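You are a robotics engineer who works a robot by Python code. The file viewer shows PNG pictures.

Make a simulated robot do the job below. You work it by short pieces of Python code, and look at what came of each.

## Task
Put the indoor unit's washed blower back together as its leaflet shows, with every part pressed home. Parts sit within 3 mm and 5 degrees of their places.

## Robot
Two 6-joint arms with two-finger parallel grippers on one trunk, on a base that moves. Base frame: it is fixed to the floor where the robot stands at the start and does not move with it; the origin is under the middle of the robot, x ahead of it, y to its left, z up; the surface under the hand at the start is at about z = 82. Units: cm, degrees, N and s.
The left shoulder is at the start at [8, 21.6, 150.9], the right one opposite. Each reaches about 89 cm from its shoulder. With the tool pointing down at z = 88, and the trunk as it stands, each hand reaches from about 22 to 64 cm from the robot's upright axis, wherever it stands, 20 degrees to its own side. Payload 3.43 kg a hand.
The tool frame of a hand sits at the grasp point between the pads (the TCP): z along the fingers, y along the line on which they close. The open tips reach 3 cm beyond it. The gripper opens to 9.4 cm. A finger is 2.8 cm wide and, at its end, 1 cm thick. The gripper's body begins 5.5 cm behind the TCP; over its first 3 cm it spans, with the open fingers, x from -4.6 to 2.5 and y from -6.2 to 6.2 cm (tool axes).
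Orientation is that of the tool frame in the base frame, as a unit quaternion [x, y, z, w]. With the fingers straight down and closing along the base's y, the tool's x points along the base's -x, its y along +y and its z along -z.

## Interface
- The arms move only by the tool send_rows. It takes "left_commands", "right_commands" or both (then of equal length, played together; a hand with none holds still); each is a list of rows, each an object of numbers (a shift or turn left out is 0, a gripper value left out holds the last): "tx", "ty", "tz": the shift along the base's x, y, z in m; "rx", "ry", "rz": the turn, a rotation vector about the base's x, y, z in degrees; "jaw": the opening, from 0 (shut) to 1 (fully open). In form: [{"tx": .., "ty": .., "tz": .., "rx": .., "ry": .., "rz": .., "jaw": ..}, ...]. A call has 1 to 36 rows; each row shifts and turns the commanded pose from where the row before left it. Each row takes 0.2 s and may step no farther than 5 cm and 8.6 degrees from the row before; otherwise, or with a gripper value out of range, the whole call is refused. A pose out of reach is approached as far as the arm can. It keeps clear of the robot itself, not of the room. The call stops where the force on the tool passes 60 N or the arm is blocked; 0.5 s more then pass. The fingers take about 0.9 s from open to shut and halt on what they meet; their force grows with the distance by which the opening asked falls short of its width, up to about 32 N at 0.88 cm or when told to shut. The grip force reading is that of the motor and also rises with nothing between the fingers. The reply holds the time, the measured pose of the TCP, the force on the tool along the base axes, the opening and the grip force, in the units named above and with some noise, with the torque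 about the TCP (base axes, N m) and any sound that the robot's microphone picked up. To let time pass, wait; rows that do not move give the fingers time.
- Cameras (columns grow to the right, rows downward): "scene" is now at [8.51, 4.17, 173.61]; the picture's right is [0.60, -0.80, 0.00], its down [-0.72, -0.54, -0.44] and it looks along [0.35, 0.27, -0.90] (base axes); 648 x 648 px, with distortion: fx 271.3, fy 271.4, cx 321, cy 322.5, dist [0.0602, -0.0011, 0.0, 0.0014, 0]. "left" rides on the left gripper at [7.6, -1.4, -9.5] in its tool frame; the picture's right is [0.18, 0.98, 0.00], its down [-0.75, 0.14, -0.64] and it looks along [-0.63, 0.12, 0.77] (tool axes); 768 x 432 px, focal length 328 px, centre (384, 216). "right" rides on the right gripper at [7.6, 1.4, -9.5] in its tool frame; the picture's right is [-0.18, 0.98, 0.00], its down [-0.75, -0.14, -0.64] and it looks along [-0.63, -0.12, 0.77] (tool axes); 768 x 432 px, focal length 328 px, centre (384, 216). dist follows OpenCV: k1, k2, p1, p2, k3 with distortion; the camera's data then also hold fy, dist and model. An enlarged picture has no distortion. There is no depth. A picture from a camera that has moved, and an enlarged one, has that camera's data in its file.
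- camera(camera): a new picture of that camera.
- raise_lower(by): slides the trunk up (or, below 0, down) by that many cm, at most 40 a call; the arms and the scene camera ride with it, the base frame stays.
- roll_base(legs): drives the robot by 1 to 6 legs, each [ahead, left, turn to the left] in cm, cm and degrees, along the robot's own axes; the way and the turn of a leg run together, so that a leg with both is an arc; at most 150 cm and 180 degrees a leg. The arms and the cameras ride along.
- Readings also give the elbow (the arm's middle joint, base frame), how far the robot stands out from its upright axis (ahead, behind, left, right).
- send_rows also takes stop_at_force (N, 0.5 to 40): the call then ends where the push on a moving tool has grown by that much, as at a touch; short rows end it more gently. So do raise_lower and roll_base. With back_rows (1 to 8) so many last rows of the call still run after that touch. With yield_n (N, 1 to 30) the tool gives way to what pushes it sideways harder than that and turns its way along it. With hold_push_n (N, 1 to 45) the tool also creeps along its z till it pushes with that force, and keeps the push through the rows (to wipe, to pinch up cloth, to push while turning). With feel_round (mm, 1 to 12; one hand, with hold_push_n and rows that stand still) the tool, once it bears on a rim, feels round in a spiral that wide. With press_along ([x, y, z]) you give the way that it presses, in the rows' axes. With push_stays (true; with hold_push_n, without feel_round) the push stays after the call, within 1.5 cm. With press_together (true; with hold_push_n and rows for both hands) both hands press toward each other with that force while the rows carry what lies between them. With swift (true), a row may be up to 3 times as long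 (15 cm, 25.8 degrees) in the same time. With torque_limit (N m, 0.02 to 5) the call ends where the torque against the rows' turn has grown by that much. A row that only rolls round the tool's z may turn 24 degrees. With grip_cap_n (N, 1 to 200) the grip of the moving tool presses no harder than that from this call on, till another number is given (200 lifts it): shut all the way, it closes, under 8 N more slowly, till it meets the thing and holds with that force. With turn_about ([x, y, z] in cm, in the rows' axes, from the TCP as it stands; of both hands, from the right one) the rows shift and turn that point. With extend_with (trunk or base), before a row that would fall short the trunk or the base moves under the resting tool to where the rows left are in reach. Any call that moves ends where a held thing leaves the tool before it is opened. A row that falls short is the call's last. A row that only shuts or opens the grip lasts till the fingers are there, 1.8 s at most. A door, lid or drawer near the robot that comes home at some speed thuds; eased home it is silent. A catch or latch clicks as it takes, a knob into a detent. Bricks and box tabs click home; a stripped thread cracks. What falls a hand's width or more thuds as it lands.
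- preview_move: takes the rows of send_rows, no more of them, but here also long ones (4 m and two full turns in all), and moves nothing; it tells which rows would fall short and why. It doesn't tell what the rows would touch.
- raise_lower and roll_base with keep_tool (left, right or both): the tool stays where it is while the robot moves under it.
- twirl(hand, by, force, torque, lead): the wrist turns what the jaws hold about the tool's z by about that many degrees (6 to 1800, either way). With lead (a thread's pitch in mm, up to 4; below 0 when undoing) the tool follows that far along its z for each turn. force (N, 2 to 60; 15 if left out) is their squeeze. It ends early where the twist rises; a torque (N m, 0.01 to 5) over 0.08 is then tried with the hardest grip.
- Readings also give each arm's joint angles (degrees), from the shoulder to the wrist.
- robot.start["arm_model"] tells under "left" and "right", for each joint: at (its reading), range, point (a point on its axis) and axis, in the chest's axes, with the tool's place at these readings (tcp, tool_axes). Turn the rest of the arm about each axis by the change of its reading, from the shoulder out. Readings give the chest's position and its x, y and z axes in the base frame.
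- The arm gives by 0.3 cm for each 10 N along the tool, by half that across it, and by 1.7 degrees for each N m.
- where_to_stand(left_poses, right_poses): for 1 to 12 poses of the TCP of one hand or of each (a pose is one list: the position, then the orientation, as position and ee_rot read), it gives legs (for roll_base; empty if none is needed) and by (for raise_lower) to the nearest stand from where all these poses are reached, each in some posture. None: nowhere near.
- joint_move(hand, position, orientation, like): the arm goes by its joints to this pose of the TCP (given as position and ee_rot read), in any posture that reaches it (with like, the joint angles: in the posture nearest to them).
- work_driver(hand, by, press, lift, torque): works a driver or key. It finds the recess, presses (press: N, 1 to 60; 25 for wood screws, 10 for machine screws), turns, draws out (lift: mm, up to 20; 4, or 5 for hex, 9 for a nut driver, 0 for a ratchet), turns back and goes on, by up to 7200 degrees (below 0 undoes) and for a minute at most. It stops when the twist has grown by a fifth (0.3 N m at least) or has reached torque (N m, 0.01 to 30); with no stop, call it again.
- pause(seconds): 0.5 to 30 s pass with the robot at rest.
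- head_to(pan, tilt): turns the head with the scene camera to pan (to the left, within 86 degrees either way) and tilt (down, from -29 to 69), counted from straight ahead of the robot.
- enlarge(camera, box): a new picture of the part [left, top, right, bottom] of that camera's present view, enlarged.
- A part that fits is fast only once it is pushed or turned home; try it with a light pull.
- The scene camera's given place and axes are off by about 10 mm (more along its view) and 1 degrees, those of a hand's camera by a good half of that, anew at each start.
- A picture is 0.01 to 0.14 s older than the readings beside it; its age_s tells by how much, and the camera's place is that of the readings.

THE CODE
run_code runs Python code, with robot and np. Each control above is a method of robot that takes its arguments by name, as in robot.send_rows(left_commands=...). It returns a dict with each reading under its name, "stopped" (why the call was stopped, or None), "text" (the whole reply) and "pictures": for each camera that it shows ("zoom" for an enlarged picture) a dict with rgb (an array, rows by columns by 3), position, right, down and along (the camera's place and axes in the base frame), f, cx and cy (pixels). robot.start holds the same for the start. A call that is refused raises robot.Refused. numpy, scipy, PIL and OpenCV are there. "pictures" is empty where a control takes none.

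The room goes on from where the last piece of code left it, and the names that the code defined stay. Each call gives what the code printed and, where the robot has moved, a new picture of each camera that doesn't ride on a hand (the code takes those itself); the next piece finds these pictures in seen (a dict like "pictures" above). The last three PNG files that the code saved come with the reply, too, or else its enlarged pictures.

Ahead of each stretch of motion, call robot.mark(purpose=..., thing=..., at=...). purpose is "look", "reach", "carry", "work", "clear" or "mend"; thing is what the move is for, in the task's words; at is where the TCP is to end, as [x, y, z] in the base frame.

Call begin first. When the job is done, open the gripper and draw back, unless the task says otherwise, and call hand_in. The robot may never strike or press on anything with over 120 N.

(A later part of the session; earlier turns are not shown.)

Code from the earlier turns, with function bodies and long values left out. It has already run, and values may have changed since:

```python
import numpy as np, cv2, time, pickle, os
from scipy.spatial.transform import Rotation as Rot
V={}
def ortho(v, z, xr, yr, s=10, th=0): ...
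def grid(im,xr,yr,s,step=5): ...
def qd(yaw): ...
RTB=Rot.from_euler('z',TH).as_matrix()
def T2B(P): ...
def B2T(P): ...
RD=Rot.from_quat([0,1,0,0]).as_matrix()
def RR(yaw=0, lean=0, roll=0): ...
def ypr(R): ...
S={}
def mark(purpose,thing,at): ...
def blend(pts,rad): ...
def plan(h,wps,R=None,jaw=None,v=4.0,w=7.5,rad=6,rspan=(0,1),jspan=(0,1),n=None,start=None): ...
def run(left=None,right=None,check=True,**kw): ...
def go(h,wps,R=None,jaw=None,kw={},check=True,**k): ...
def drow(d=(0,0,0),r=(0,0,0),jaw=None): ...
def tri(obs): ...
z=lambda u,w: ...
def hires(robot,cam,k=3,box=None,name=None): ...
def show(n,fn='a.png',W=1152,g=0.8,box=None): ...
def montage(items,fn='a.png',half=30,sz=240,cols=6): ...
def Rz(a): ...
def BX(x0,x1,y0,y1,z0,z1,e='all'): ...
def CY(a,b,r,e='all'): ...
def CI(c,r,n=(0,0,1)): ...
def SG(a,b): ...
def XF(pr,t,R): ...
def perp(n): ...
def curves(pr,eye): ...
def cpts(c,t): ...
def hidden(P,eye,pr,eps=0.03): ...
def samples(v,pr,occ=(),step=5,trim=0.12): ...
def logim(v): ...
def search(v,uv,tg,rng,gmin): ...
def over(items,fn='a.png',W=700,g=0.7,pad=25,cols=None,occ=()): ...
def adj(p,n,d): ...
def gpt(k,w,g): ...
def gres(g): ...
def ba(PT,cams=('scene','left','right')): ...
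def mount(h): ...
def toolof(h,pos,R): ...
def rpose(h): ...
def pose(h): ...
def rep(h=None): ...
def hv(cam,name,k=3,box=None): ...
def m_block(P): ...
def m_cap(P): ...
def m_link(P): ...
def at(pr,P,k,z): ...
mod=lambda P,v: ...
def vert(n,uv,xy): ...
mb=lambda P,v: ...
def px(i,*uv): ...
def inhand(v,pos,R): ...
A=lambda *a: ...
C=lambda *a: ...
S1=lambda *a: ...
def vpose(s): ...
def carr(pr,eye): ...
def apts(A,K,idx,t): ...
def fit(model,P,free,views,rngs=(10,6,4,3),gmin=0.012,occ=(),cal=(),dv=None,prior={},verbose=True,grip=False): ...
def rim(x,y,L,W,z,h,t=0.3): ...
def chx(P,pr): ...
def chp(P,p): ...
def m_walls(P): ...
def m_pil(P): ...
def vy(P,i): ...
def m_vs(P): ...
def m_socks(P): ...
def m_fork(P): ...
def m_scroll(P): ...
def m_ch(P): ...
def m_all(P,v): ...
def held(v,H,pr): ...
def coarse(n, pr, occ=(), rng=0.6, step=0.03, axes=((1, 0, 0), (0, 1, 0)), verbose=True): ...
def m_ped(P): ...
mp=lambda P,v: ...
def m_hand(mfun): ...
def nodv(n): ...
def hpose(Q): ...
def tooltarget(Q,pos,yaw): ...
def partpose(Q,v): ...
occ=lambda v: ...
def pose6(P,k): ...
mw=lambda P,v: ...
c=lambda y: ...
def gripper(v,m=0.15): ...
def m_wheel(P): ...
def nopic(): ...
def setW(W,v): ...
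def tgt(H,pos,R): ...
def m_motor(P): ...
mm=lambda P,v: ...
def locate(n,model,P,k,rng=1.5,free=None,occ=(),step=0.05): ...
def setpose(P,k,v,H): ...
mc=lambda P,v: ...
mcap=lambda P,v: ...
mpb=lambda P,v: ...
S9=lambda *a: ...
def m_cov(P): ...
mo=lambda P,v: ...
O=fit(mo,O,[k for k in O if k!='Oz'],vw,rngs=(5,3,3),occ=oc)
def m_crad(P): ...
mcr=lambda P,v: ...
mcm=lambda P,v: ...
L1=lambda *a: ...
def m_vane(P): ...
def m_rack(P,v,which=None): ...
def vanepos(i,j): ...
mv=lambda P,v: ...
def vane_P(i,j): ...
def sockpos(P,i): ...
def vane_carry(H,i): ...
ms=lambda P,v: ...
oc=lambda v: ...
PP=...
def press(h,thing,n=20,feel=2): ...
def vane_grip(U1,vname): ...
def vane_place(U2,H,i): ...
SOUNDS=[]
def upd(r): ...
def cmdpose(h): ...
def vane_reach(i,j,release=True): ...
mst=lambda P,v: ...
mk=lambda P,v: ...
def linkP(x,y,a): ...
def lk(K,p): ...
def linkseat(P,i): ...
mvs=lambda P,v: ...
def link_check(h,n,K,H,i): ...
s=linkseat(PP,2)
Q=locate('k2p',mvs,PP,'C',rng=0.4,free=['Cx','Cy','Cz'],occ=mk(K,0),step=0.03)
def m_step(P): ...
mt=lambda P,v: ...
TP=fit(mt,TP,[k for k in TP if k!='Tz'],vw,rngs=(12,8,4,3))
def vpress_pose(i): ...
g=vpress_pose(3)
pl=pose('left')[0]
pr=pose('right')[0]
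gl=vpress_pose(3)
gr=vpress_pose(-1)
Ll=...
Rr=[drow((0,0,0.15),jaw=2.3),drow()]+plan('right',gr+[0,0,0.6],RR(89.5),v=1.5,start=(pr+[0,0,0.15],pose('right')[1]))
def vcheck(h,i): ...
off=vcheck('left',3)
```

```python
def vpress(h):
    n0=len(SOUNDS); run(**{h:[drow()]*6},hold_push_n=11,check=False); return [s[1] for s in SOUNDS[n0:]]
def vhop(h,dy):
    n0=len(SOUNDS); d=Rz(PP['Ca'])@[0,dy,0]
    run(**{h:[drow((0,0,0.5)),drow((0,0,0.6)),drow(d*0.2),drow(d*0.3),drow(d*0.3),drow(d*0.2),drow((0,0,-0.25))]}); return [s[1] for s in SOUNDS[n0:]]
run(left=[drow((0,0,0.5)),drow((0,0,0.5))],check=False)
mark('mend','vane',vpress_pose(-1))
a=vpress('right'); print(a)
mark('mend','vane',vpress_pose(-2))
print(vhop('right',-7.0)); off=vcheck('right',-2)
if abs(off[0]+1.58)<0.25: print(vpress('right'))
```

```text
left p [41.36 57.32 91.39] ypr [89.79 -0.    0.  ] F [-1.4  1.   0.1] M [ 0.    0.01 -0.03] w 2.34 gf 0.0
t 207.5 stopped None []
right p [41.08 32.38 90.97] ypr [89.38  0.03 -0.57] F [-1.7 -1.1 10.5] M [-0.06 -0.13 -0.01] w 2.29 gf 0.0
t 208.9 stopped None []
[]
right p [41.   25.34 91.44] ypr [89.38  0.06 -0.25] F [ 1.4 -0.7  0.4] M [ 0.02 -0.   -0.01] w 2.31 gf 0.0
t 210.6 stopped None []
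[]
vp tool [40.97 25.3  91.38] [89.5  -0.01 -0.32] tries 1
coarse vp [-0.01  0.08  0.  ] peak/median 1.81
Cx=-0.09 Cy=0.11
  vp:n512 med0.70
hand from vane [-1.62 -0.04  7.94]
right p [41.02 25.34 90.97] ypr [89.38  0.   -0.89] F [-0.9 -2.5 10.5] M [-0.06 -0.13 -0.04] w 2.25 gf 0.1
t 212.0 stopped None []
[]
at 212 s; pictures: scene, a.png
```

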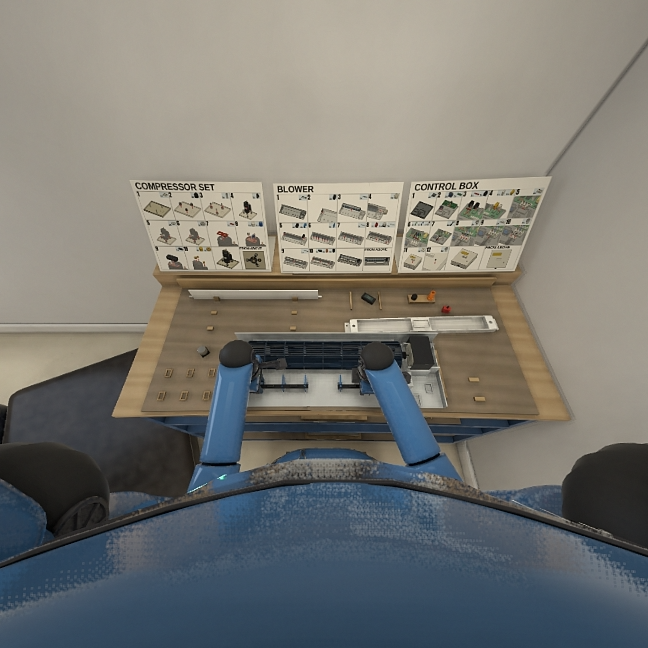

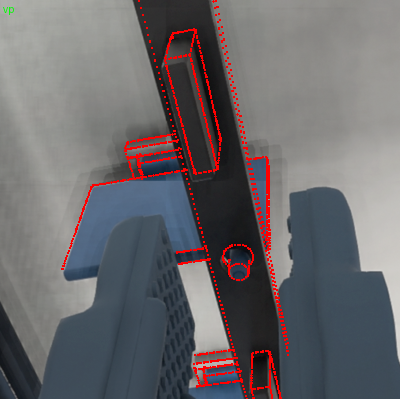

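```python
mark('mend','vane',vpress_pose(2))
d=Rz(PP['Ca'])@[0,-7.0,0]; hop=[drow(d*0.2),drow(d*0.3),drow(d*0.3),drow(d*0.2)]
run(right=[drow((0,0,0.5)),drow((0,0,0.6))]+hop,left=[{},drow((0,0,0.1))]+hop)
off=vcheck('left',2)
assert abs(off[0]+1.58)<0.25
print(vpress('left'))
mark('mend','vane',vpress_pose(1))
print(vhop('left',-7.0)); off=vcheck('left',1)
assert abs(off[0]+1.58)<0.25
print(vpress('left'))
```

```text
left p [41.18 50.28 91.49] ypr [89.79 -0.    0.  ] F [-0.6  0.5  0.2] M [ 0.03 -0.01  0.01] w 2.34 gf 0.2
right p [41.02 18.38 91.65] ypr [89.38  0.05 -0.41] F [-0.1 -0.3 -0.3] M [ 0.01  0.01 -0.02] w 2.3 gf 0.0
t 213.8 stopped None []
vp tool [41.21 50.38 91.43] [89.78 -0.04  0.02] tries 1
coarse vp [0.14 0.11 0.  ] peak/median 1.62
Cx=0.06 Cy=0.16
  vp:n335 med0.73
hand from vane [-1.72 -0.03  7.99]
left p [41.3  50.14 91.01] ypr [89.79 -0.03 -0.32] F [-1.1  0.6 10.8] M [ 0.03 -0.13  0.02] w 2.34 gf 0.0
t 215.2 stopped None ['heard: snap']
['heard: snap']
left p [41.11 43.32 91.41] ypr [89.79  0.09  0.07] F [ 0.7 -0.   0.2] M [-0.03 -0.03  0.01] w 2.38 gf 0.0
t 217.1 stopped None []
[]
vp tool [41.15 43.36 91.2 ] [89.82 -0.03 -0.01] tries 1
coarse vp [0.11 0.05 0.  ] peak/median 1.64
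Cx=0.02 Cy=0.10
  vp:n335 med0.87
hand from vane [-1.69  0.02  7.76]
left p [41.12 43.31 90.93] ypr [89.79 -0.03 -0.32] F [-1.5  2.1 10.4] M [ 0.07 -0.16  0.01] w 2.33 gf 0.1
t 218.4 stopped None ['heard: snap']
['heard: snap']
at 218 s; pictures: scene, a.png
```

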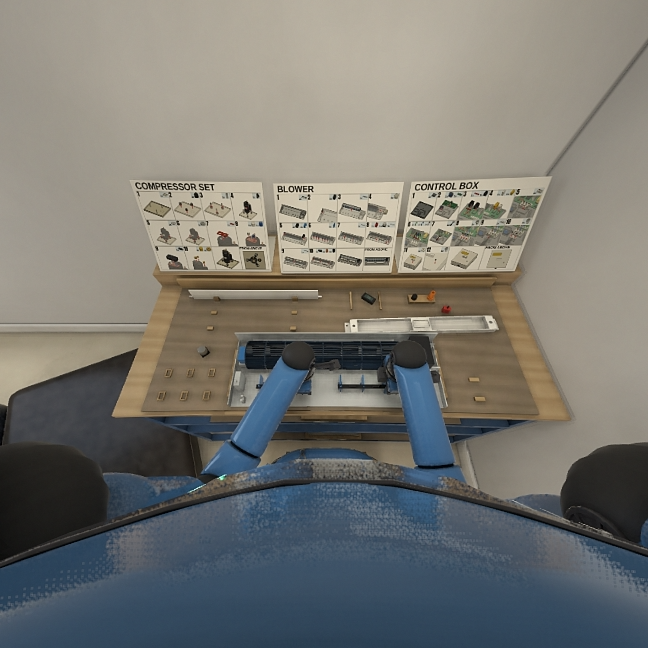

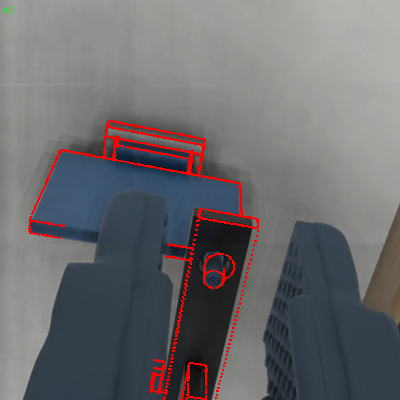

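```python
def wts(left=None,right=None):
    a={}
    f=lambda L:[list(map(float,T2B(p)))+list(map(float,Rot.from_matrix(RTB@RR(y)).as_quat())) for p,y in L]
    if left: a['left_poses']=f(left)
    if right: a['right_poses']=f(right)
    print(robot.where_to_stand(**a)['text'].replace('\n',' '))
wts(left=[((38.4,9.2,87.6),0),((38.4,9.2,96),0),((54.86,78.75,87.2),40)])
wts(left=[((38.4,9.2,87.6),0),((38.4,9.2,96),0)])
wts(right=[((43,61.7,97),0)])
wts(right=[((43,61.7,97),0),((43,61.7,102),0)])
def m_sw(P): return [BX(-P['iL']/2,P['iL']/2,-P['iW']/2,P['iW']/2,0,P['iH']),CY((P['ix'],0,P['iH']),(P['ix'],0,P['iH2']),P['iR'],'nobot')]
msw=lambda P,v: XF(m_sw(P),*pose6(P,'I'))
print(V['s3'].hit(C((801,370),(849,381)),83.02),V['s3'].hit(C((818,323),(869,334),(865,356),(813,345)),85.2))
IP=dict(iL=2.4,iW=1.4,iH=2.2,ix=0,iH2=3.25,iR=0.28,Ix=71.05,Iy=-7.45,Iz=83.02,Ia=77)
vw=['s1','s3','s9','r0','r5','r9','l0']
IP=fit(msw,IP,[k for k in IP if k!='Iz'],vw,rngs=(10,6,4,3))
def m_flap(P):
    L=P['eL']; return [BX(-P['eT']/2,P['eT']/2,-L/2,L/2,0,P['eH']),CY((0,L/2,P['ez']),(0,L/2+P['ep'],P['ez']),P['er']),CY((0,-L/2,P['ez']),(0,-L/2-P['ep'],P['ez']),P['er'])]
mf=lambda P,v: XF(m_flap(P),*pose6(P,'F'))
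print(tri([('s9',S9(662,64)),('s1',S1(119,7))]),tri([('s9',S9(681,98)),('s1',S1(137,58))]),V['s9'].hit(S9((663,113),(14,113)),83.02))
over([('r0',msw(IP,0)),('r5',msw(IP,0)),('s3',msw(IP,0))],W=330,g=0.8)
```

```text
legs: [[0.0, -7.5, 0.0], [0.0, 0.0, -30.0]] by: 0.0
legs: [[0.0, -22.5, 0.0]] by: 0.0
legs: [[-7.5, 7.5, 0.0], [0.0, 0.0, 30.0]] by: 0.0
legs: [[-7.5, 7.5, 0.0], [0.0, 0.0, 30.0]] by: 0.0
[[70.74  -6.244 83.02 ]
 [70.098 -8.435 83.02 ]] [[72.072 -6.569 85.2  ]
 [71.427 -8.872 85.2  ]
 [70.19  -8.4   85.2  ]
 [70.827 -6.061 85.2  ]]
iL=2.35(0.03) iW=1.31(0.03) iH=2.32 ix=-0.01(0.03) iH2=3.54(0.04) iR=0.27 Ix=70.98 Iy=-7.47 Ia=72.13(0.85)
  s1:n49 med0.20 s3:n49 med0.17 s9:n55 med0.17 r0:n71 med0.34 r5:n109 med0.38 r9:n57 med1.72 l0:n51 med0.47
(array([77.268, 39.548, 88.626]), array([0.012, 0.012])) (array([77.159, 38.267, 84.686]), array([0.034, 0.034])) [[77.07  39.605 83.02 ]
 [77.526 87.606 83.02 ]]
at 218 s; pictures: scene, a.png
```

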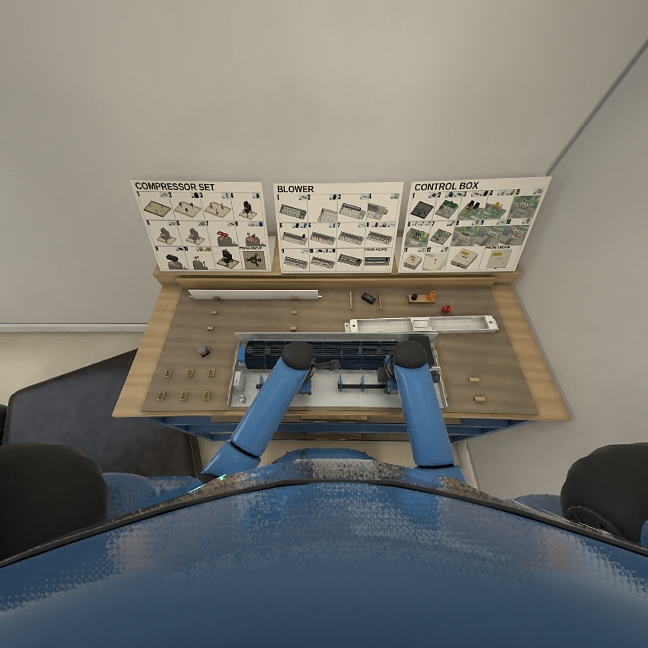

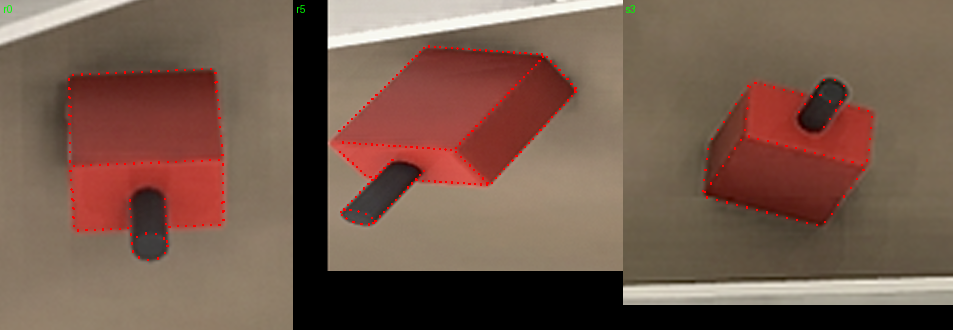

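```python
IP.update(iL=2.38,iW=1.36,ix=0)
st=cmdpose('left'); pl=st[0]; pr=pose('right')[0]
mark('reach','stepper motor',(54.86,78.75,87.15))
Ll=plan('left',[(pl[0],pl[1],97.8),(54.86,78.75,97.8),(54.86,78.75,90.3)],RR(40.5),4.2,v=4,rad=[2.5,5],rspan=(0.15,0.9),jspan=(0.25,0.8),start=st)
Rr=plan('right',[(pr[0],pr[1],99.2),(70.8,13.6,98.8)],RR(72.1),3.0,v=3.5,rad=2.5,rspan=(0.3,1),jspan=(0.3,1))
r=run(left=Ll,right=Rr); print(SOUNDS[-3:])
hv('left','t1',3,[200,0,600,290]); T1=locate('t1',mt,TP,'T')
over([('t1',mt(T1,0))],W=400,g=0.7,pad=40)
```

```text
left p [55.02 78.77 90.52] ypr [40.58  0.14  0.57] F [ 0.4 -0.2  0.1] M [-0.02 -0.01  0.  ] w 4.14 gf 0.1
right p [70.94 13.45 99.05] ypr [72.18  0.07  0.25] F [-0.2 -0.1 -0.2] M [ 0.01 -0.01  0.01] w 2.87 gf 0.0
t 221.9 stopped None []
[(206.5, 'heard: snap'), (215.2, 'heard: snap'), (218.4, 'heard: snap')]
t1 tool [54.97 78.79 90.3 ] [40.59  0.14  0.5 ] tries 1
coarse t1 [0.15 0.05 0.  ] peak/median 3.96
Tx=55.03 Ty=78.80 Ta=40.01(0.45)
  t1:n299 med0.68
at 222 s; pictures: scene, a.png
```

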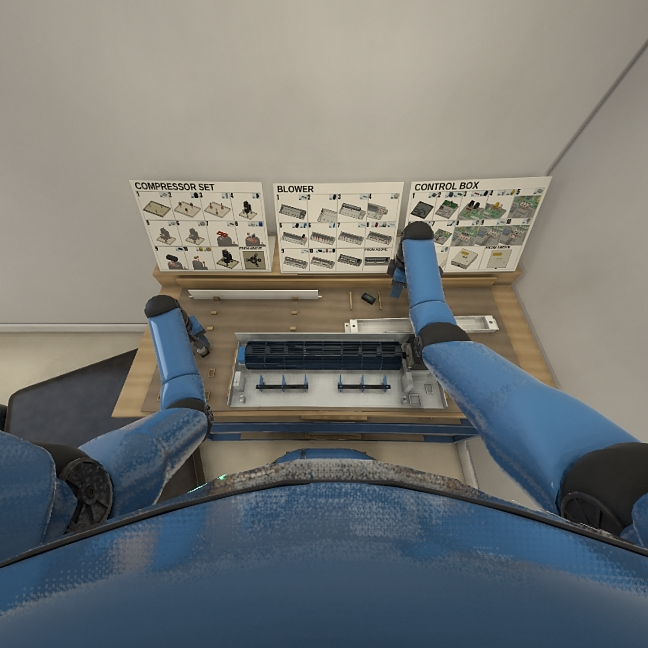

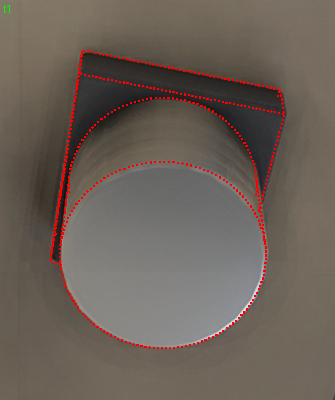

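```python
def grip(h,name,model,Pm,k,g,R,jaw,expect,box=[220,20,540,290],off=(0,0),tol=0.3):
    go(h,g,R,jaw,v=1.5)
    hv(h,name,3,box); Q=locate(name,model,Pm,k,rng=1.5); v=V[name]
    o=v.tool[1].T@(np.array([Q[k+'x'],Q[k+'y'],Q[k+'z']])-v.tool[0]); print('part in tool',o.round(2))
    if abs(o[0]-off[0])>0.4 or abs(o[1]-off[1])>tol:
        over([(name,model(Q,v))],W=500,g=0.7,pad=80); raise RuntimeError('part is off')
    run(**{h:[drow(jaw=0),drow()]},check=False); assert abs(S[h+'_width']-expect)<0.35
    hv(h,name,3,box); Q=locate(name,model,Q,k,rng=0.4,step=0.03); H=inhand(V[name],*pose6(Q,k)); print('in hand',H[0].round(2),Rot.from_matrix(RD@H[1]).as_euler('ZYX',degrees=True).round(2))
    over([(name,model(Q,V[name]))],W=350,g=0.7,pad=50); return Q,H
T2,HT=grip('left','t2',mt,T1,'T',(T1['Tx'],T1['Ty'],87.15),RR(40.2),3.6,2.55)
```

```text
left p [54.94 78.67 87.37] ypr [39.97  0.16 -0.2 ] F [0.1 0.5 0.3] M [-0.01  0.01  0.01] w 3.71 gf 0.0
t 223.1 stopped None []
t2 tool [54.87 78.67 87.05] [40.12  0.13 -0.18] tries 1
coarse t2 [-0.15 -0.1  -0.  ] peak/median 3.05
Tx=54.87 Ty=78.66 Ta=40.19(0.35)
  t2:n342 med0.54
part in tool [ 0.01 -0.    4.03]
left p [54.96 78.68 87.34] ypr [39.97  0.16 -0.2 ] F [-0.8  0.4 -0.2] M [-0.03 -0.01 -0.03] w 2.47 gf 32.1
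t 224.3 stopped None []
t2 tool [54.9  78.69 87.02] [40.12  0.12 -0.18] tries 1
coarse t2 [0.02 0.02 0.  ] peak/median 1.81
Tx=54.87 Ty=78.65 Ta=40.35(0.57)
  t2:n189 med0.39
in hand [0.05 0.01 4.  ] [0.23 0.12 0.18]
at 224 s; pictures: scene, a.png
```

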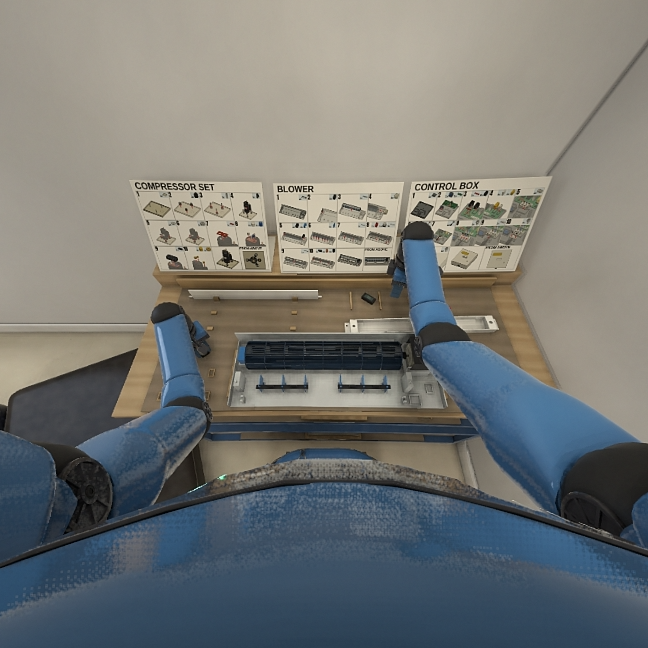

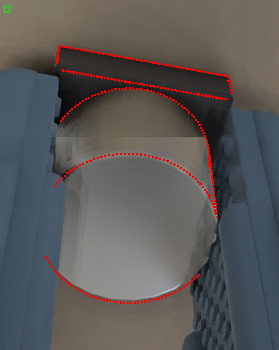

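```python
ps=chp(PP,(PP['tx'],PP['ty'],PP['zf'])); pt,Rt=tgt(HT,ps,Rz(PP['Ca'])); print(ps,pt,ypr(Rt))
p=V['t2'].tool[0]; DY=22
rows=plan('left',[(p[0],p[1],98.6),(pt[0],pt[1]+DY,97),pt+[0,DY,-1]],Rt,v=4.6,rad=[7,1]); t=robot.preview_move(left_commands=rows)['text']; print(t)
assert 'every row' in t
mark('carry','stepper motor',pt)
go('left',[(p[0],p[1],98.8),(pt[0],pt[1]+DY,97)],Rt,v=4.6,rad=7,rspan=(0.08,1))
r=upd(robot.roll_base(legs=[[0,-DY,0]])); rep(); print(B2T(S['chest position']),S['robot x, y, heading'])
```

```text
[38.153  9.305 83.44 ] [38.195  9.31  87.442] [-0.664  0.124 -0.183]
every row is in reach
left p [38.13 31.38 97.26] ypr [-0.96  0.21 -0.25] F [ 1.2 -0.4 -0.3] M [0.   0.01 0.  ] w 2.47 gf 32.1
t 228.2 stopped None []
left p [38.02  9.34 97.35] ypr [-1.08  0.1  -0.12] F [ 0.2 -0.2 -0.3] M [0.03 0.03 0.02] w 2.47 gf 31.7
right p [70.89 -8.48 98.82] ypr [72.02  0.07  0.25] F [-0.4  0.6  0.1] M [0.02 0.02 0.  ] w 2.87 gf 0.1
t 230.7 stopped None []
[  5.829  15.004 147.46 ] [2.89, 15.77, 10.5]
at 231 s; pictures: scene
```

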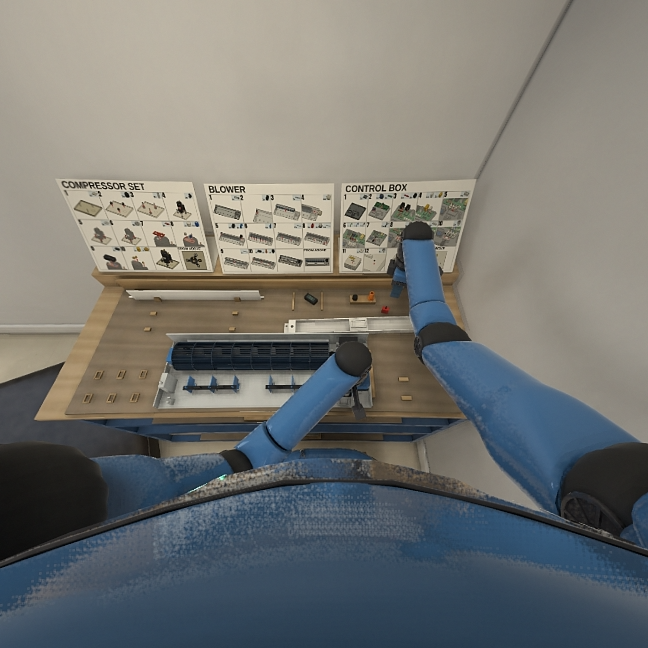

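```python
mfr=lambda P,v: chx(P,m_socks(P)+m_pil(P)+m_fork(P)+m_walls(P))
def target_check(h,name,model,Pm,k,H,envm,seat,occ=[],box=[130,0,640,290],free=None,rng=0.5,W=420,half=3.0,P0=None):
    hv(h,name,3,box); v=V[name]
    Q=setpose(Pm,k,v,H); Q=fit(model,Q,free or [k+'x',k+'y'],[name],rngs=(5,3))
    E=locate(name,envm,P0 or PP,'C',rng=rng,free=['Cx','Cy'],occ=model(Q,v)+occ,step=0.03)
    d=seat(E)-[Q[k+'x'],Q[k+'y'],Q[k+'z']]; print('to go',d.round(2),'yaw %.2f'%Q[k+'a'])
    over([(name,model(Q,v)+envm(E,v),seat(E)+[0,0,0.5],half)],W=W,g=0.9,occ=occ); return Q,E,d
seatT=lambda P: chp(P,(P['tx'],P['ty'],P['zf']))
T3,E,d=target_check('left','t3',mt,T2,'T',HT,mfr,seatT)
pt,Rt=tgt(HT,seatT(E),Rz(PP['Ca']))
go('left',[pt+[0,0,5],pt+[0,0,1.1]],Rt,v=2.5,rad=2)
T3,E,d=target_check('left','t4',mt,T2,'T',HT,mfr,seatT,W=600,half=4.5)
```

```text
t3 tool [38.08  9.34 97.1 ] [-1.04  0.14 -0.12] tries 1
pred [38.04  9.34 93.09] [-0.81 -0.02  0.06]
Tx=38.05 Ty=9.33
  t3:n186 med0.54
coarse t3 [0.13 0.13 0.  ] peak/median 1.98
Cx=0.05 Cy=0.17
  t3:n1135 med0.57
to go [ 0.23  0.11 -9.65] yaw -0.81
left p [38.29  9.59 88.67] ypr [-0.5   0.1  -0.12] F [ 0.3 -0.2  0. ] M [-0.01  0.02  0.01] w 2.47 gf 32.3
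t 232.1 stopped None []
t4 tool [38.2   9.69 88.61] [-0.47  0.15 -0.12] tries 1
pred [38.16  9.69 84.61] [-0.24 -0.03  0.07]
Tx=38.17 Ty=9.69
  t4:n191 med0.60
coarse t4 [0.04 0.16 0.  ] peak/median 2.02
Cx=-0.05 Cy=0.18
  t4:n885 med0.61
to go [ 0.   -0.25 -1.16] yaw -0.24
at 232 s; pictures: scene, a.png
```

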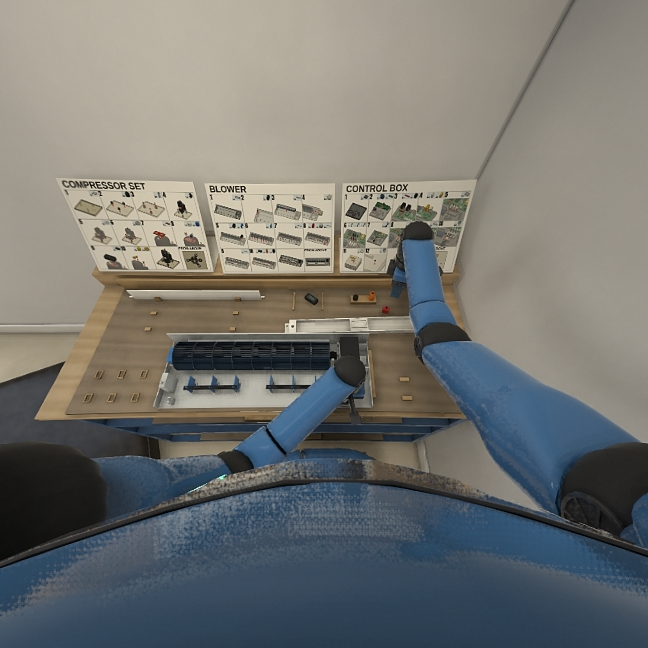

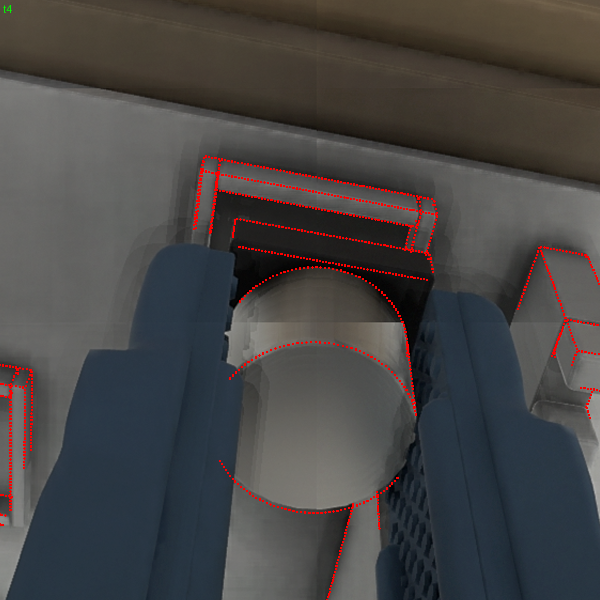

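```python
run(left=[drow((0,-0.22,-0.35))],check=False)
ok=press('left','stepper motor',n=18); print(ok)
T3,E,d=target_check('left','t4',mt,T2,'T',HT,mfr,seatT,W=400,half=3)
```

```text
left p [38.23  9.31 88.37] ypr [-0.5   0.11 -0.01] F [-0.1  0.3 -0.1] M [0.   0.   0.05] w 2.47 gf 31.7
t 232.7 stopped None []
left p [38.22  9.46 87.68] ypr [-0.5   0.1  -0.12] F [-1.3  0.7 -0.2] M [-0.03 -0.    0.01] w 2.47 gf 31.9
t 234.7 stopped stopped in row 3 (left hand): it sank and bears again, or is held from two sides; the commanded pose is now the measured one ['the left tool went since the first touch: [0.01, 0.03, 0.02]', 'heard: snap', 'stopped in row 3 (left hand): it sank and bears again, or is held from two sides; the commanded pose is now the measured one']
sank 0.69
True
t4 tool [38.32  9.38 87.45] [-0.57  0.17 -0.01] tries 1
pred [38.28  9.39 83.45] [-0.34 -0.04  0.18]
Tx=38.29 Ty=9.39
  t4:n199 med0.46
coarse t4 [0.13 0.13 0.  ] peak/median 1.82
Cx=0.09 Cy=0.14
  t4:n764 med1.29
to go [ 0.03  0.02 -0.01] yaw -0.34
at 235 s; pictures: scene, a.png
```

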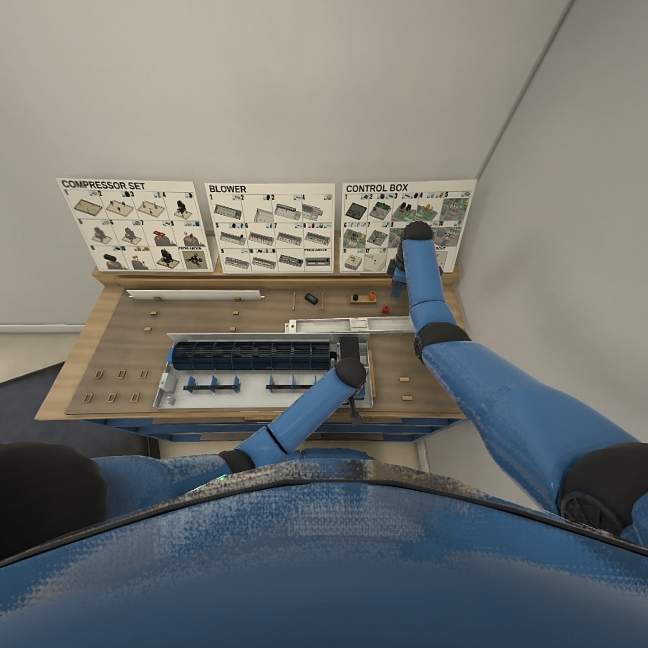

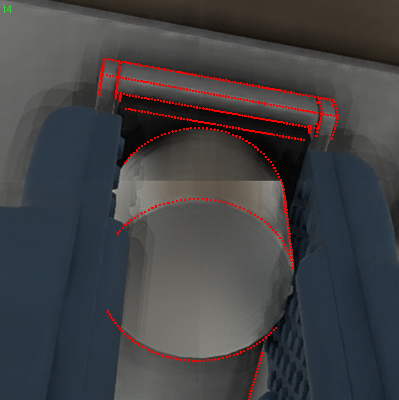

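```python
mark('clear','stepper motor',(38.3,9.4,98))
n0=len(SOUNDS); run(left=[drow((0,0,-0.04),jaw=3.3),drow()],check=False); assert len(SOUNDS)==n0
p=pose('left')[0]
Ll=plan('left',[(p[0],p[1],99.3),(58,29,101),(75.6,46.6,107)],RR(-90.5),2.2,v=4.4,rad=[3.5,12],rspan=(0.16,1),jspan=(0.2,0.6))
Rr=[{}]*8+plan('right',(70.98+0.18,-7.47+0.0,98.6),RR(72.1),n=3)
mark('reach','switch',(70.8,-8.0,87.35))
run(left=Ll,right=Rr)
r=upd(robot.raise_lower(by=-7)); rep()
hv('right','i1',3,[200,0,600,290]); I1=locate('i1',msw,IP,'I'); print(SOUNDS[n0:])
over([('i1',msw(I1,0))],W=350,g=0.7,pad=40)
```

```text
left p [38.3   9.42 87.62] ypr [-0.5   0.1  -0.12] F [-0.7 -0.8 -1.1] M [-0.01  0.01  0.02] w 3.24 gf 0.1
t 235.7 stopped None []
left p [ 75.75  46.6  107.06] ypr [-90.46  -0.12  -0.4 ] F [-0.1  0.8 -0.1] M [0.02 0.01 0.03] w 2.15 gf 0.0
right p [71.22 -7.55 98.72] ypr [72.11  0.14  0.33] F [-0.3 -0.6  0. ] M [-0.    0.03  0.01] w 2.87 gf 0.2
t 239.4 stopped None []
left p [ 75.56  46.64 100.14] ypr [-90.3   -0.18  -0.15] F [0.4 0.1 0.1] M [-0.02  0.01 -0.02] w 2.15 gf 0.0
right p [70.96 -7.41 91.6 ] ypr [72.11  0.15  0.17] F [ 0.8  0.1 -0.8] M [ 0.02  0.03 -0.01] w 2.87 gf 0.1
t 240.7 stopped None []
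i1 tool [71.1  -7.47 91.62] [72.02  0.    0.26] tries 1
coarse i1 [0.1  0.15 0.  ] peak/median 3.74
Ix=71.07 Iy=-7.34 Ia=71.63(0.42)
  i1:n172 med0.43
[]
at 241 s; pictures: scene, a.png
```

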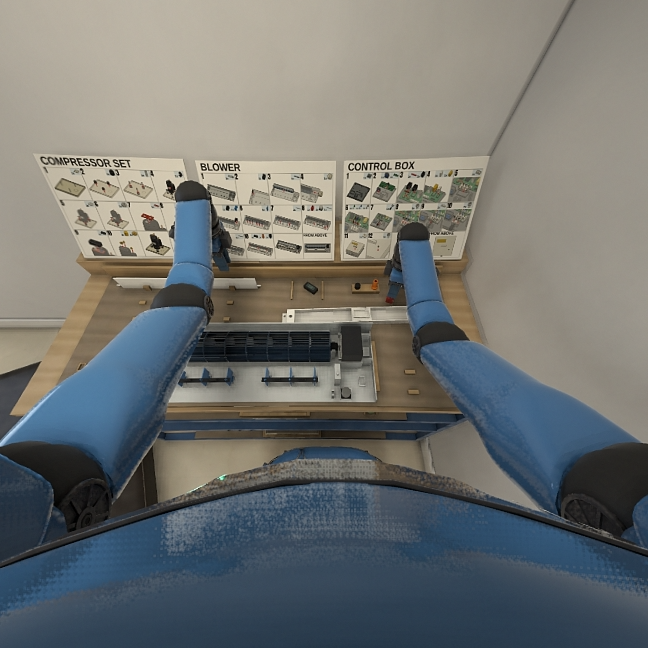

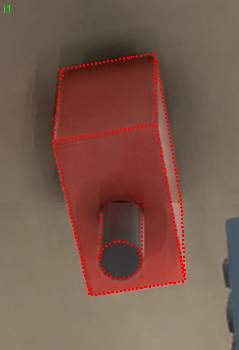

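```python
a=np.radians(71.8); g=np.array([I1['Ix']-0.55*np.cos(a),I1['Iy']-0.55*np.sin(a),87.35])
I2,HI=grip('right','i2',msw,I1,'I',g,RR(71.8),2.4,1.35,off=(-0.55,0))
seatI=lambda P: chp(P,(P['wx'],P['wy'],P['zf']))
PP['Cx']=-0.02; PP['Cy']=0.1
pt,Rt=tgt(HI,seatI(PP),Rz(PP['Ca'])); print(pt,ypr(Rt)); p=V['i2'].tool[0]
mark('carry','switch',pt)
go('right',[(p[0],p[1],93.3),(44,-3,93.2),(pt[0],pt[1],93.0),pt+[0,0,1.2]],Rt,v=3.8,rad=[2.2,5,1.6],rspan=(0.1,0.75))
oc=XF(m_step(TP),seatT(PP),np.eye(3))+XF(m_cov(O),chp(PP,(PP['ax'],7.62,PP['oz'])),np.eye(3))
I3,E,d=target_check('right','i3',msw,I2,'I',HI,mfr,seatI,occ=oc,W=600,half=4)
```

```text
right p [70.87 -8.   87.38] ypr [72.11  0.15  0.17] F [-1.4 -0.5  0.2] M [-0.01 -0.04 -0.01] w 2.47 gf 0.2
t 242.2 stopped None []
i2 tool [70.93 -7.99 87.26] [72.02  0.1   0.12] tries 1
coarse i2 [-0.1  -0.05 -0.  ] peak/median 2.65
Ix=70.95 Iy=-7.41 Ia=71.60(0.47)
  i2:n170 med0.58
part in tool [-0.55  0.15  4.24]
right p [70.9  -8.   87.34] ypr [72.11  0.15  0.17] F [-0.4 -0.4  0.1] M [ 0.01  0.02 -0.02] w 1.29 gf 32.1
t 243.1 stopped None []
i2 tool [70.96 -7.99 87.23] [72.02  0.09  0.14] tries 1
coarse i2 [0.2  0.02 0.  ] peak/median 1.81
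Ix=71.16 Iy=-7.40 Ia=72.40(0.72)
  i2:n96 med0.62
in hand [-0.62 -0.01  4.21] [ 0.38  0.09 -0.14]
[41.346  4.347 87.649] [-0.818  0.09   0.138]
right p [41.24  4.44 88.82] ypr [-0.84 -0.15 -0.45] F [ 0.4 -0.2 -0.3] M [-0.04  0.03  0.01] w 1.28 gf 32.6
t 247.2 stopped None []
i3 tool [41.18  4.45 88.8 ] [-0.86 -0.2  -0.36] tries 1
pred [41.78  4.4  84.59] [-0.47  0.3  -0.49]
Ix=41.78 Iy=4.40
  i3:n80 med0.63
coarse i3 [0.01 0.07 0.  ] peak/median 2.20
Cx=-0.02 Cy=0.16
  i3:n1307 med0.96
to go [ 0.19 -0.01 -1.15] yaw -0.47
at 247 s; pictures: scene, a.png
```

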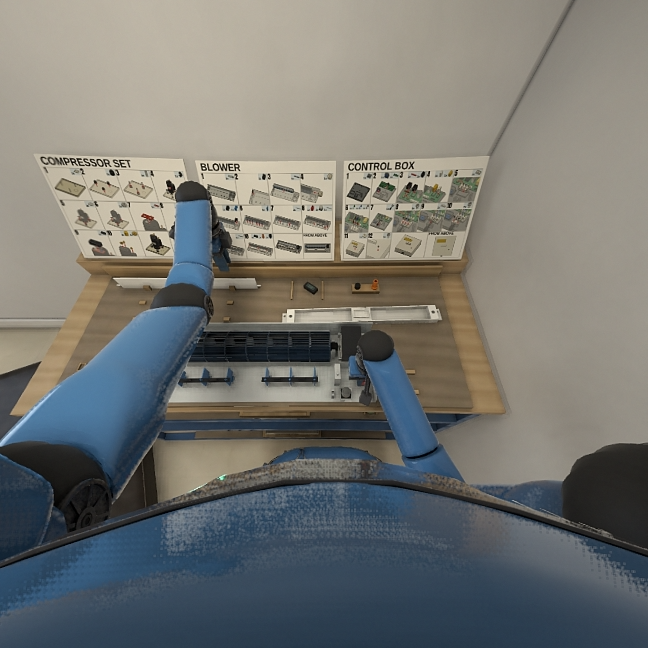

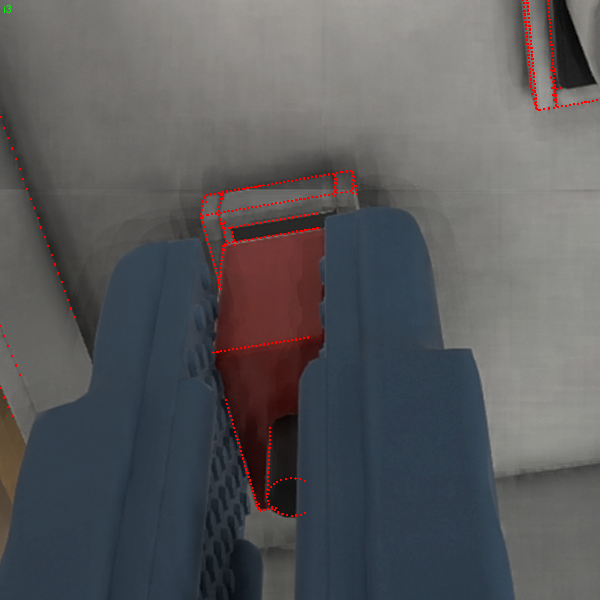

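```python
run(right=[drow((0.17,0,-0.35))],check=False)
ok=press('right','switch',n=18); print(ok)
I3,E,d=target_check('right','i3',msw,I2,'I',HI,mfr,seatI,occ=oc,W=400,half=3)
```

```text
right p [41.39  4.55 88.5 ] ypr [-0.96 -0.15 -0.45] F [ 0.4 -0.4 -1.2] M [ 0.01 -0.02  0.01] w 1.28 gf 31.8
t 247.7 stopped None []
right p [41.39  4.33 87.71] ypr [-0.84  0.24  0.09] F [-2.1  0.2  2.2] M [-0.01  0.09  0.02] w 1.28 gf 32.4
t 250.0 stopped stopped in row 3 (right hand): it sank and bears again, or is held from two sides; the commanded pose is now the measured one ['the right tool went since the first touch: [0.01, -0.05, -0.08]', 'heard: snap', 'stopped in row 3 (right hand): it sank and bears again, or is held from two sides; the commanded pose is now the measured one']
sank 0.79
True
i3 tool [41.26  4.43 87.59] [-0.82  0.19  0.09] tries 1
pred [41.89  4.42 83.39] [-0.44 -0.1  -0.05]
Ix=41.92 Iy=4.42
  i3:n74 med0.73
coarse i3 [-0.14  0.1   0.  ] peak/median 2.15
Cx=-0.16 Cy=0.19
  i3:n1307 med1.03
to go [-0.09  0.01  0.05] yaw -0.44
at 250 s; pictures: scene, a.png
```

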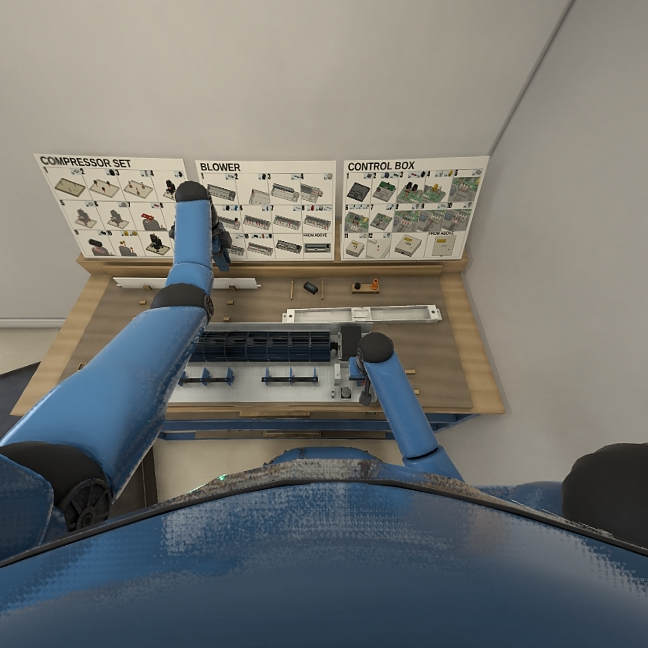

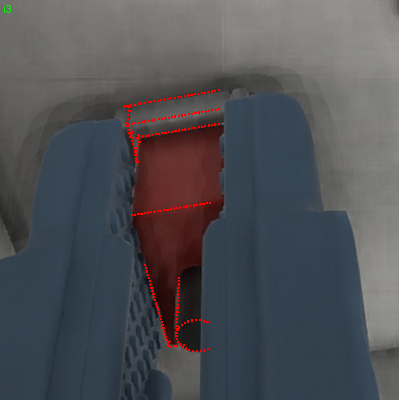

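```python
FP=dict(eL=48.0,eT=0.4,eH=5.6,ez=1.66,ep=1.4,er=0.3,Fx=77.45,Fy=63.6,Fz=83.02,Fa=-0.5,Fpa=0,Fra=0)
hv('left','f0',3)
vw=['s9','s3','s4','l10','s1','f0']
FP=fit(mf,FP,['Fx','Fy','Fa','eH'],vw,rngs=(10,6)); FP=fit(mf,FP,[k for k in FP if k not in('Fz','Fra')],vw,rngs=(6,4,3))
mark('clear','switch',(41.3,4.4,93.4))
n0=len(SOUNDS); run(right=[drow((-0.05,0,-0.02),jaw=2.2),drow()],check=False); assert len(SOUNDS)==n0
p=pose('right')[0]
mark('reach','flap',(77.45,63.6,89.3))
go('right',[(p[0],p[1],93.4),(46,-8,93.5),(63.8,-13.5,99.3)],RR(91.8),7.0,v=3.5,w=8.2,rad=[1.8,6],rspan=(0.3,1),jspan=(0.3,1))
r=upd(robot.roll_base(legs=[[1.7,17,0]])); rep(); print(B2T(S['chest position']),SOUNDS[n0:])
over([('f0',mf(FP,0),(77.4,40,85),4),('l10',mf(FP,0),(77.6,87,85),4)],W=400,g=0.9)
```

```text
f0 tool [75.48 46.57 99.86] [-90.35  -0.25  -0.22] tries 1
Fx=77.38 Fy=63.42 Fa=-0.51(0.04) eH=5.58(0.03)
  s9:n483 med0.39 s3:n449 med0.35 s4:n400 med0.28 l10:n186 med0.73 s1:n58 med1.05 f0:n149 med0.82
eL=47.91(0.03) eT=0.38 eH=5.62(0.03) ez=1.66(0.05) ep=1.28(0.04) er=0.30 Fx=77.38 Fy=63.45 Fa=-0.49(0.05) Fpa=-0.34(0.26)
  s9:n481 med0.22 s3:n440 med0.16 s4:n390 med0.19 l10:n185 med0.42 s1:n59 med0.92 f0:n146 med0.40
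right p [41.44  4.34 87.67] ypr [-0.84  0.46 -0.04] F [-0.6  0.2  0.1] M [-0.02  0.02  0.01] w 2.19 gf 0.0
t 251.1 stopped None []
Traceback (most recent call last):
  File "code117", line 10, in <module>
    go('right',[(p[0],p[1],93.4),(46,-8,93.5),(63.8,-13.5,99.3)],RR(91.8),7.0,v=3.5,w=8.2,rad=[1.8,6],rspan=(0.3,1),jspan=(0.3,1))
    ~~^^^^^^^^^^^^^^^^^^^^^^^^^^^^^^^^^^^^^^^^^^^^^^^^^^^^^^^^^^^^^^^^^^^^^^^^^^^^^^^^^^^^^^^^^^^^^^^^^^^^^^^^^^^^^^^^^^^^^^^^^^^^
RuntimeError: right hand would fall short: row 11, 13 (row 11: joint 5 at its end (1 is at the shoulder); short by 1.2 cm and 4.0 degrees; another posture of the arm reaches the last pose; with extend_with the robot looks for a place from which the rows are in reach)
at 251 s; pictures: scene, 1392_zoom.png, 1393_zoom.png, 1394_zoom.png
```

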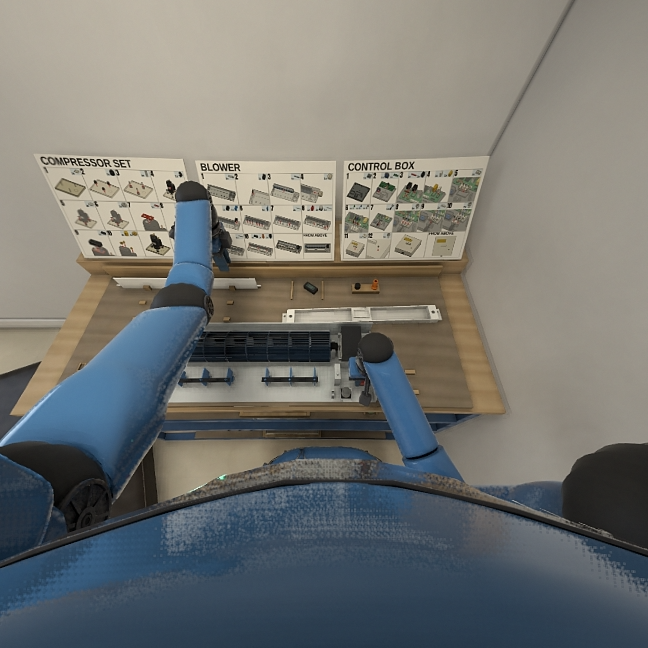

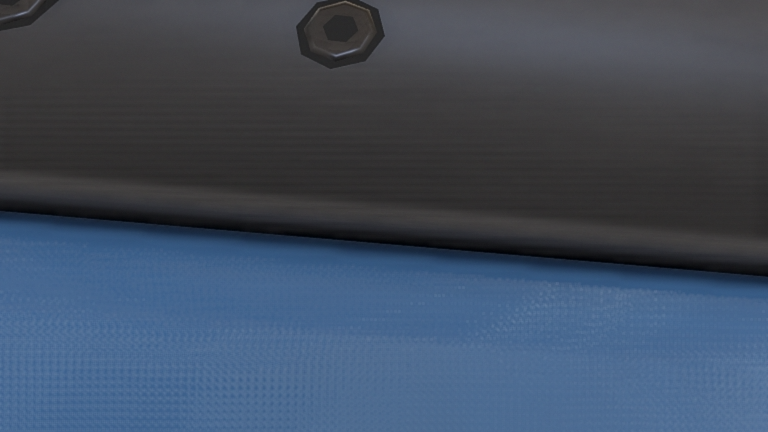

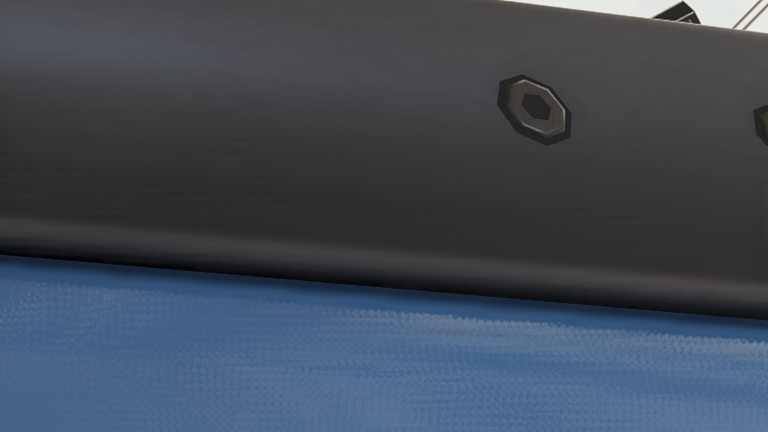

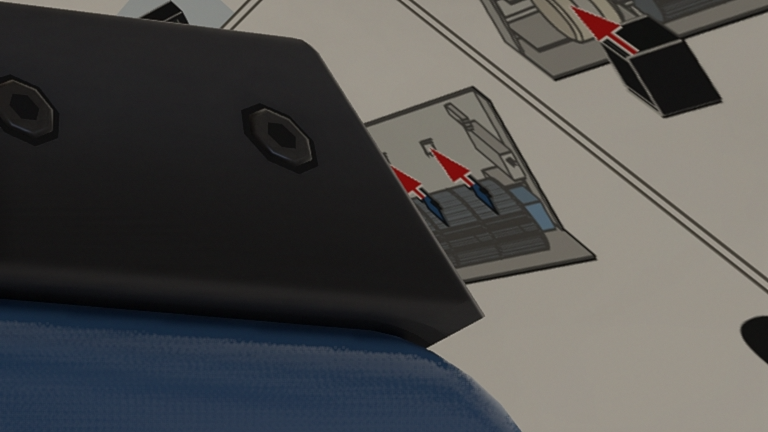

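```python
go('right',[(p[0],p[1],93.3),(46,-8,93.3),(58.5,-12,94.0),(63.8,-13.5,98.8)],RR(91.8),7.0,v=3.5,w=8.2,rad=[1.8,6,3],rspan=(0.3,1),jspan=(0.3,1))
r=upd(robot.roll_base(legs=[[1.7,17,0]])); rep(); print(B2T(S['chest position']),SOUNDS[n0:])
hv('left','f1',3,[200,0,600,290]); FP['Fpa']=0; F1=locate('f1',mf,FP,'F',free=['Fx','Fa'],rng=0.6)
hv('right','p0',3); show('p0','a.png',1152,1.0)
```

```text
right p [ 63.8  -13.63  98.89] ypr [91.9  -0.04  0.41] F [-0.4 -0.1 -0.1] M [-0.03 -0.04  0.03] w 6.97 gf 0.1
t 255.3 stopped None []
left p [ 77.44  63.01 100.13] ypr [-90.37  -0.43  -0.21] F [-0.7 -0.3  1. ] M [0.04 0.02 0.03] w 2.15 gf 0.0
right p [65.45  2.91 98.78] ypr [91.74  0.11  0.23] F [ 0.2 -0.7 -0.3] M [0.04 0.01 0.  ] w 6.97 gf 0.1
t 256.9 stopped None []
[  7.717  31.559 140.37 ] []
f1 tool [77.27 63.04 99.95] [-90.46  -0.46  -0.18] tries 1
coarse f1 [-0.05  0.6   0.  ] peak/median 1.99
Fx=77.31 Fa=-0.47(0.15)
  f1:n150 med0.08
p0 tool [65.44  3.03 98.53] [91.67  0.01  0.37] tries 1
at 257 s; pictures: scene, a.png
```

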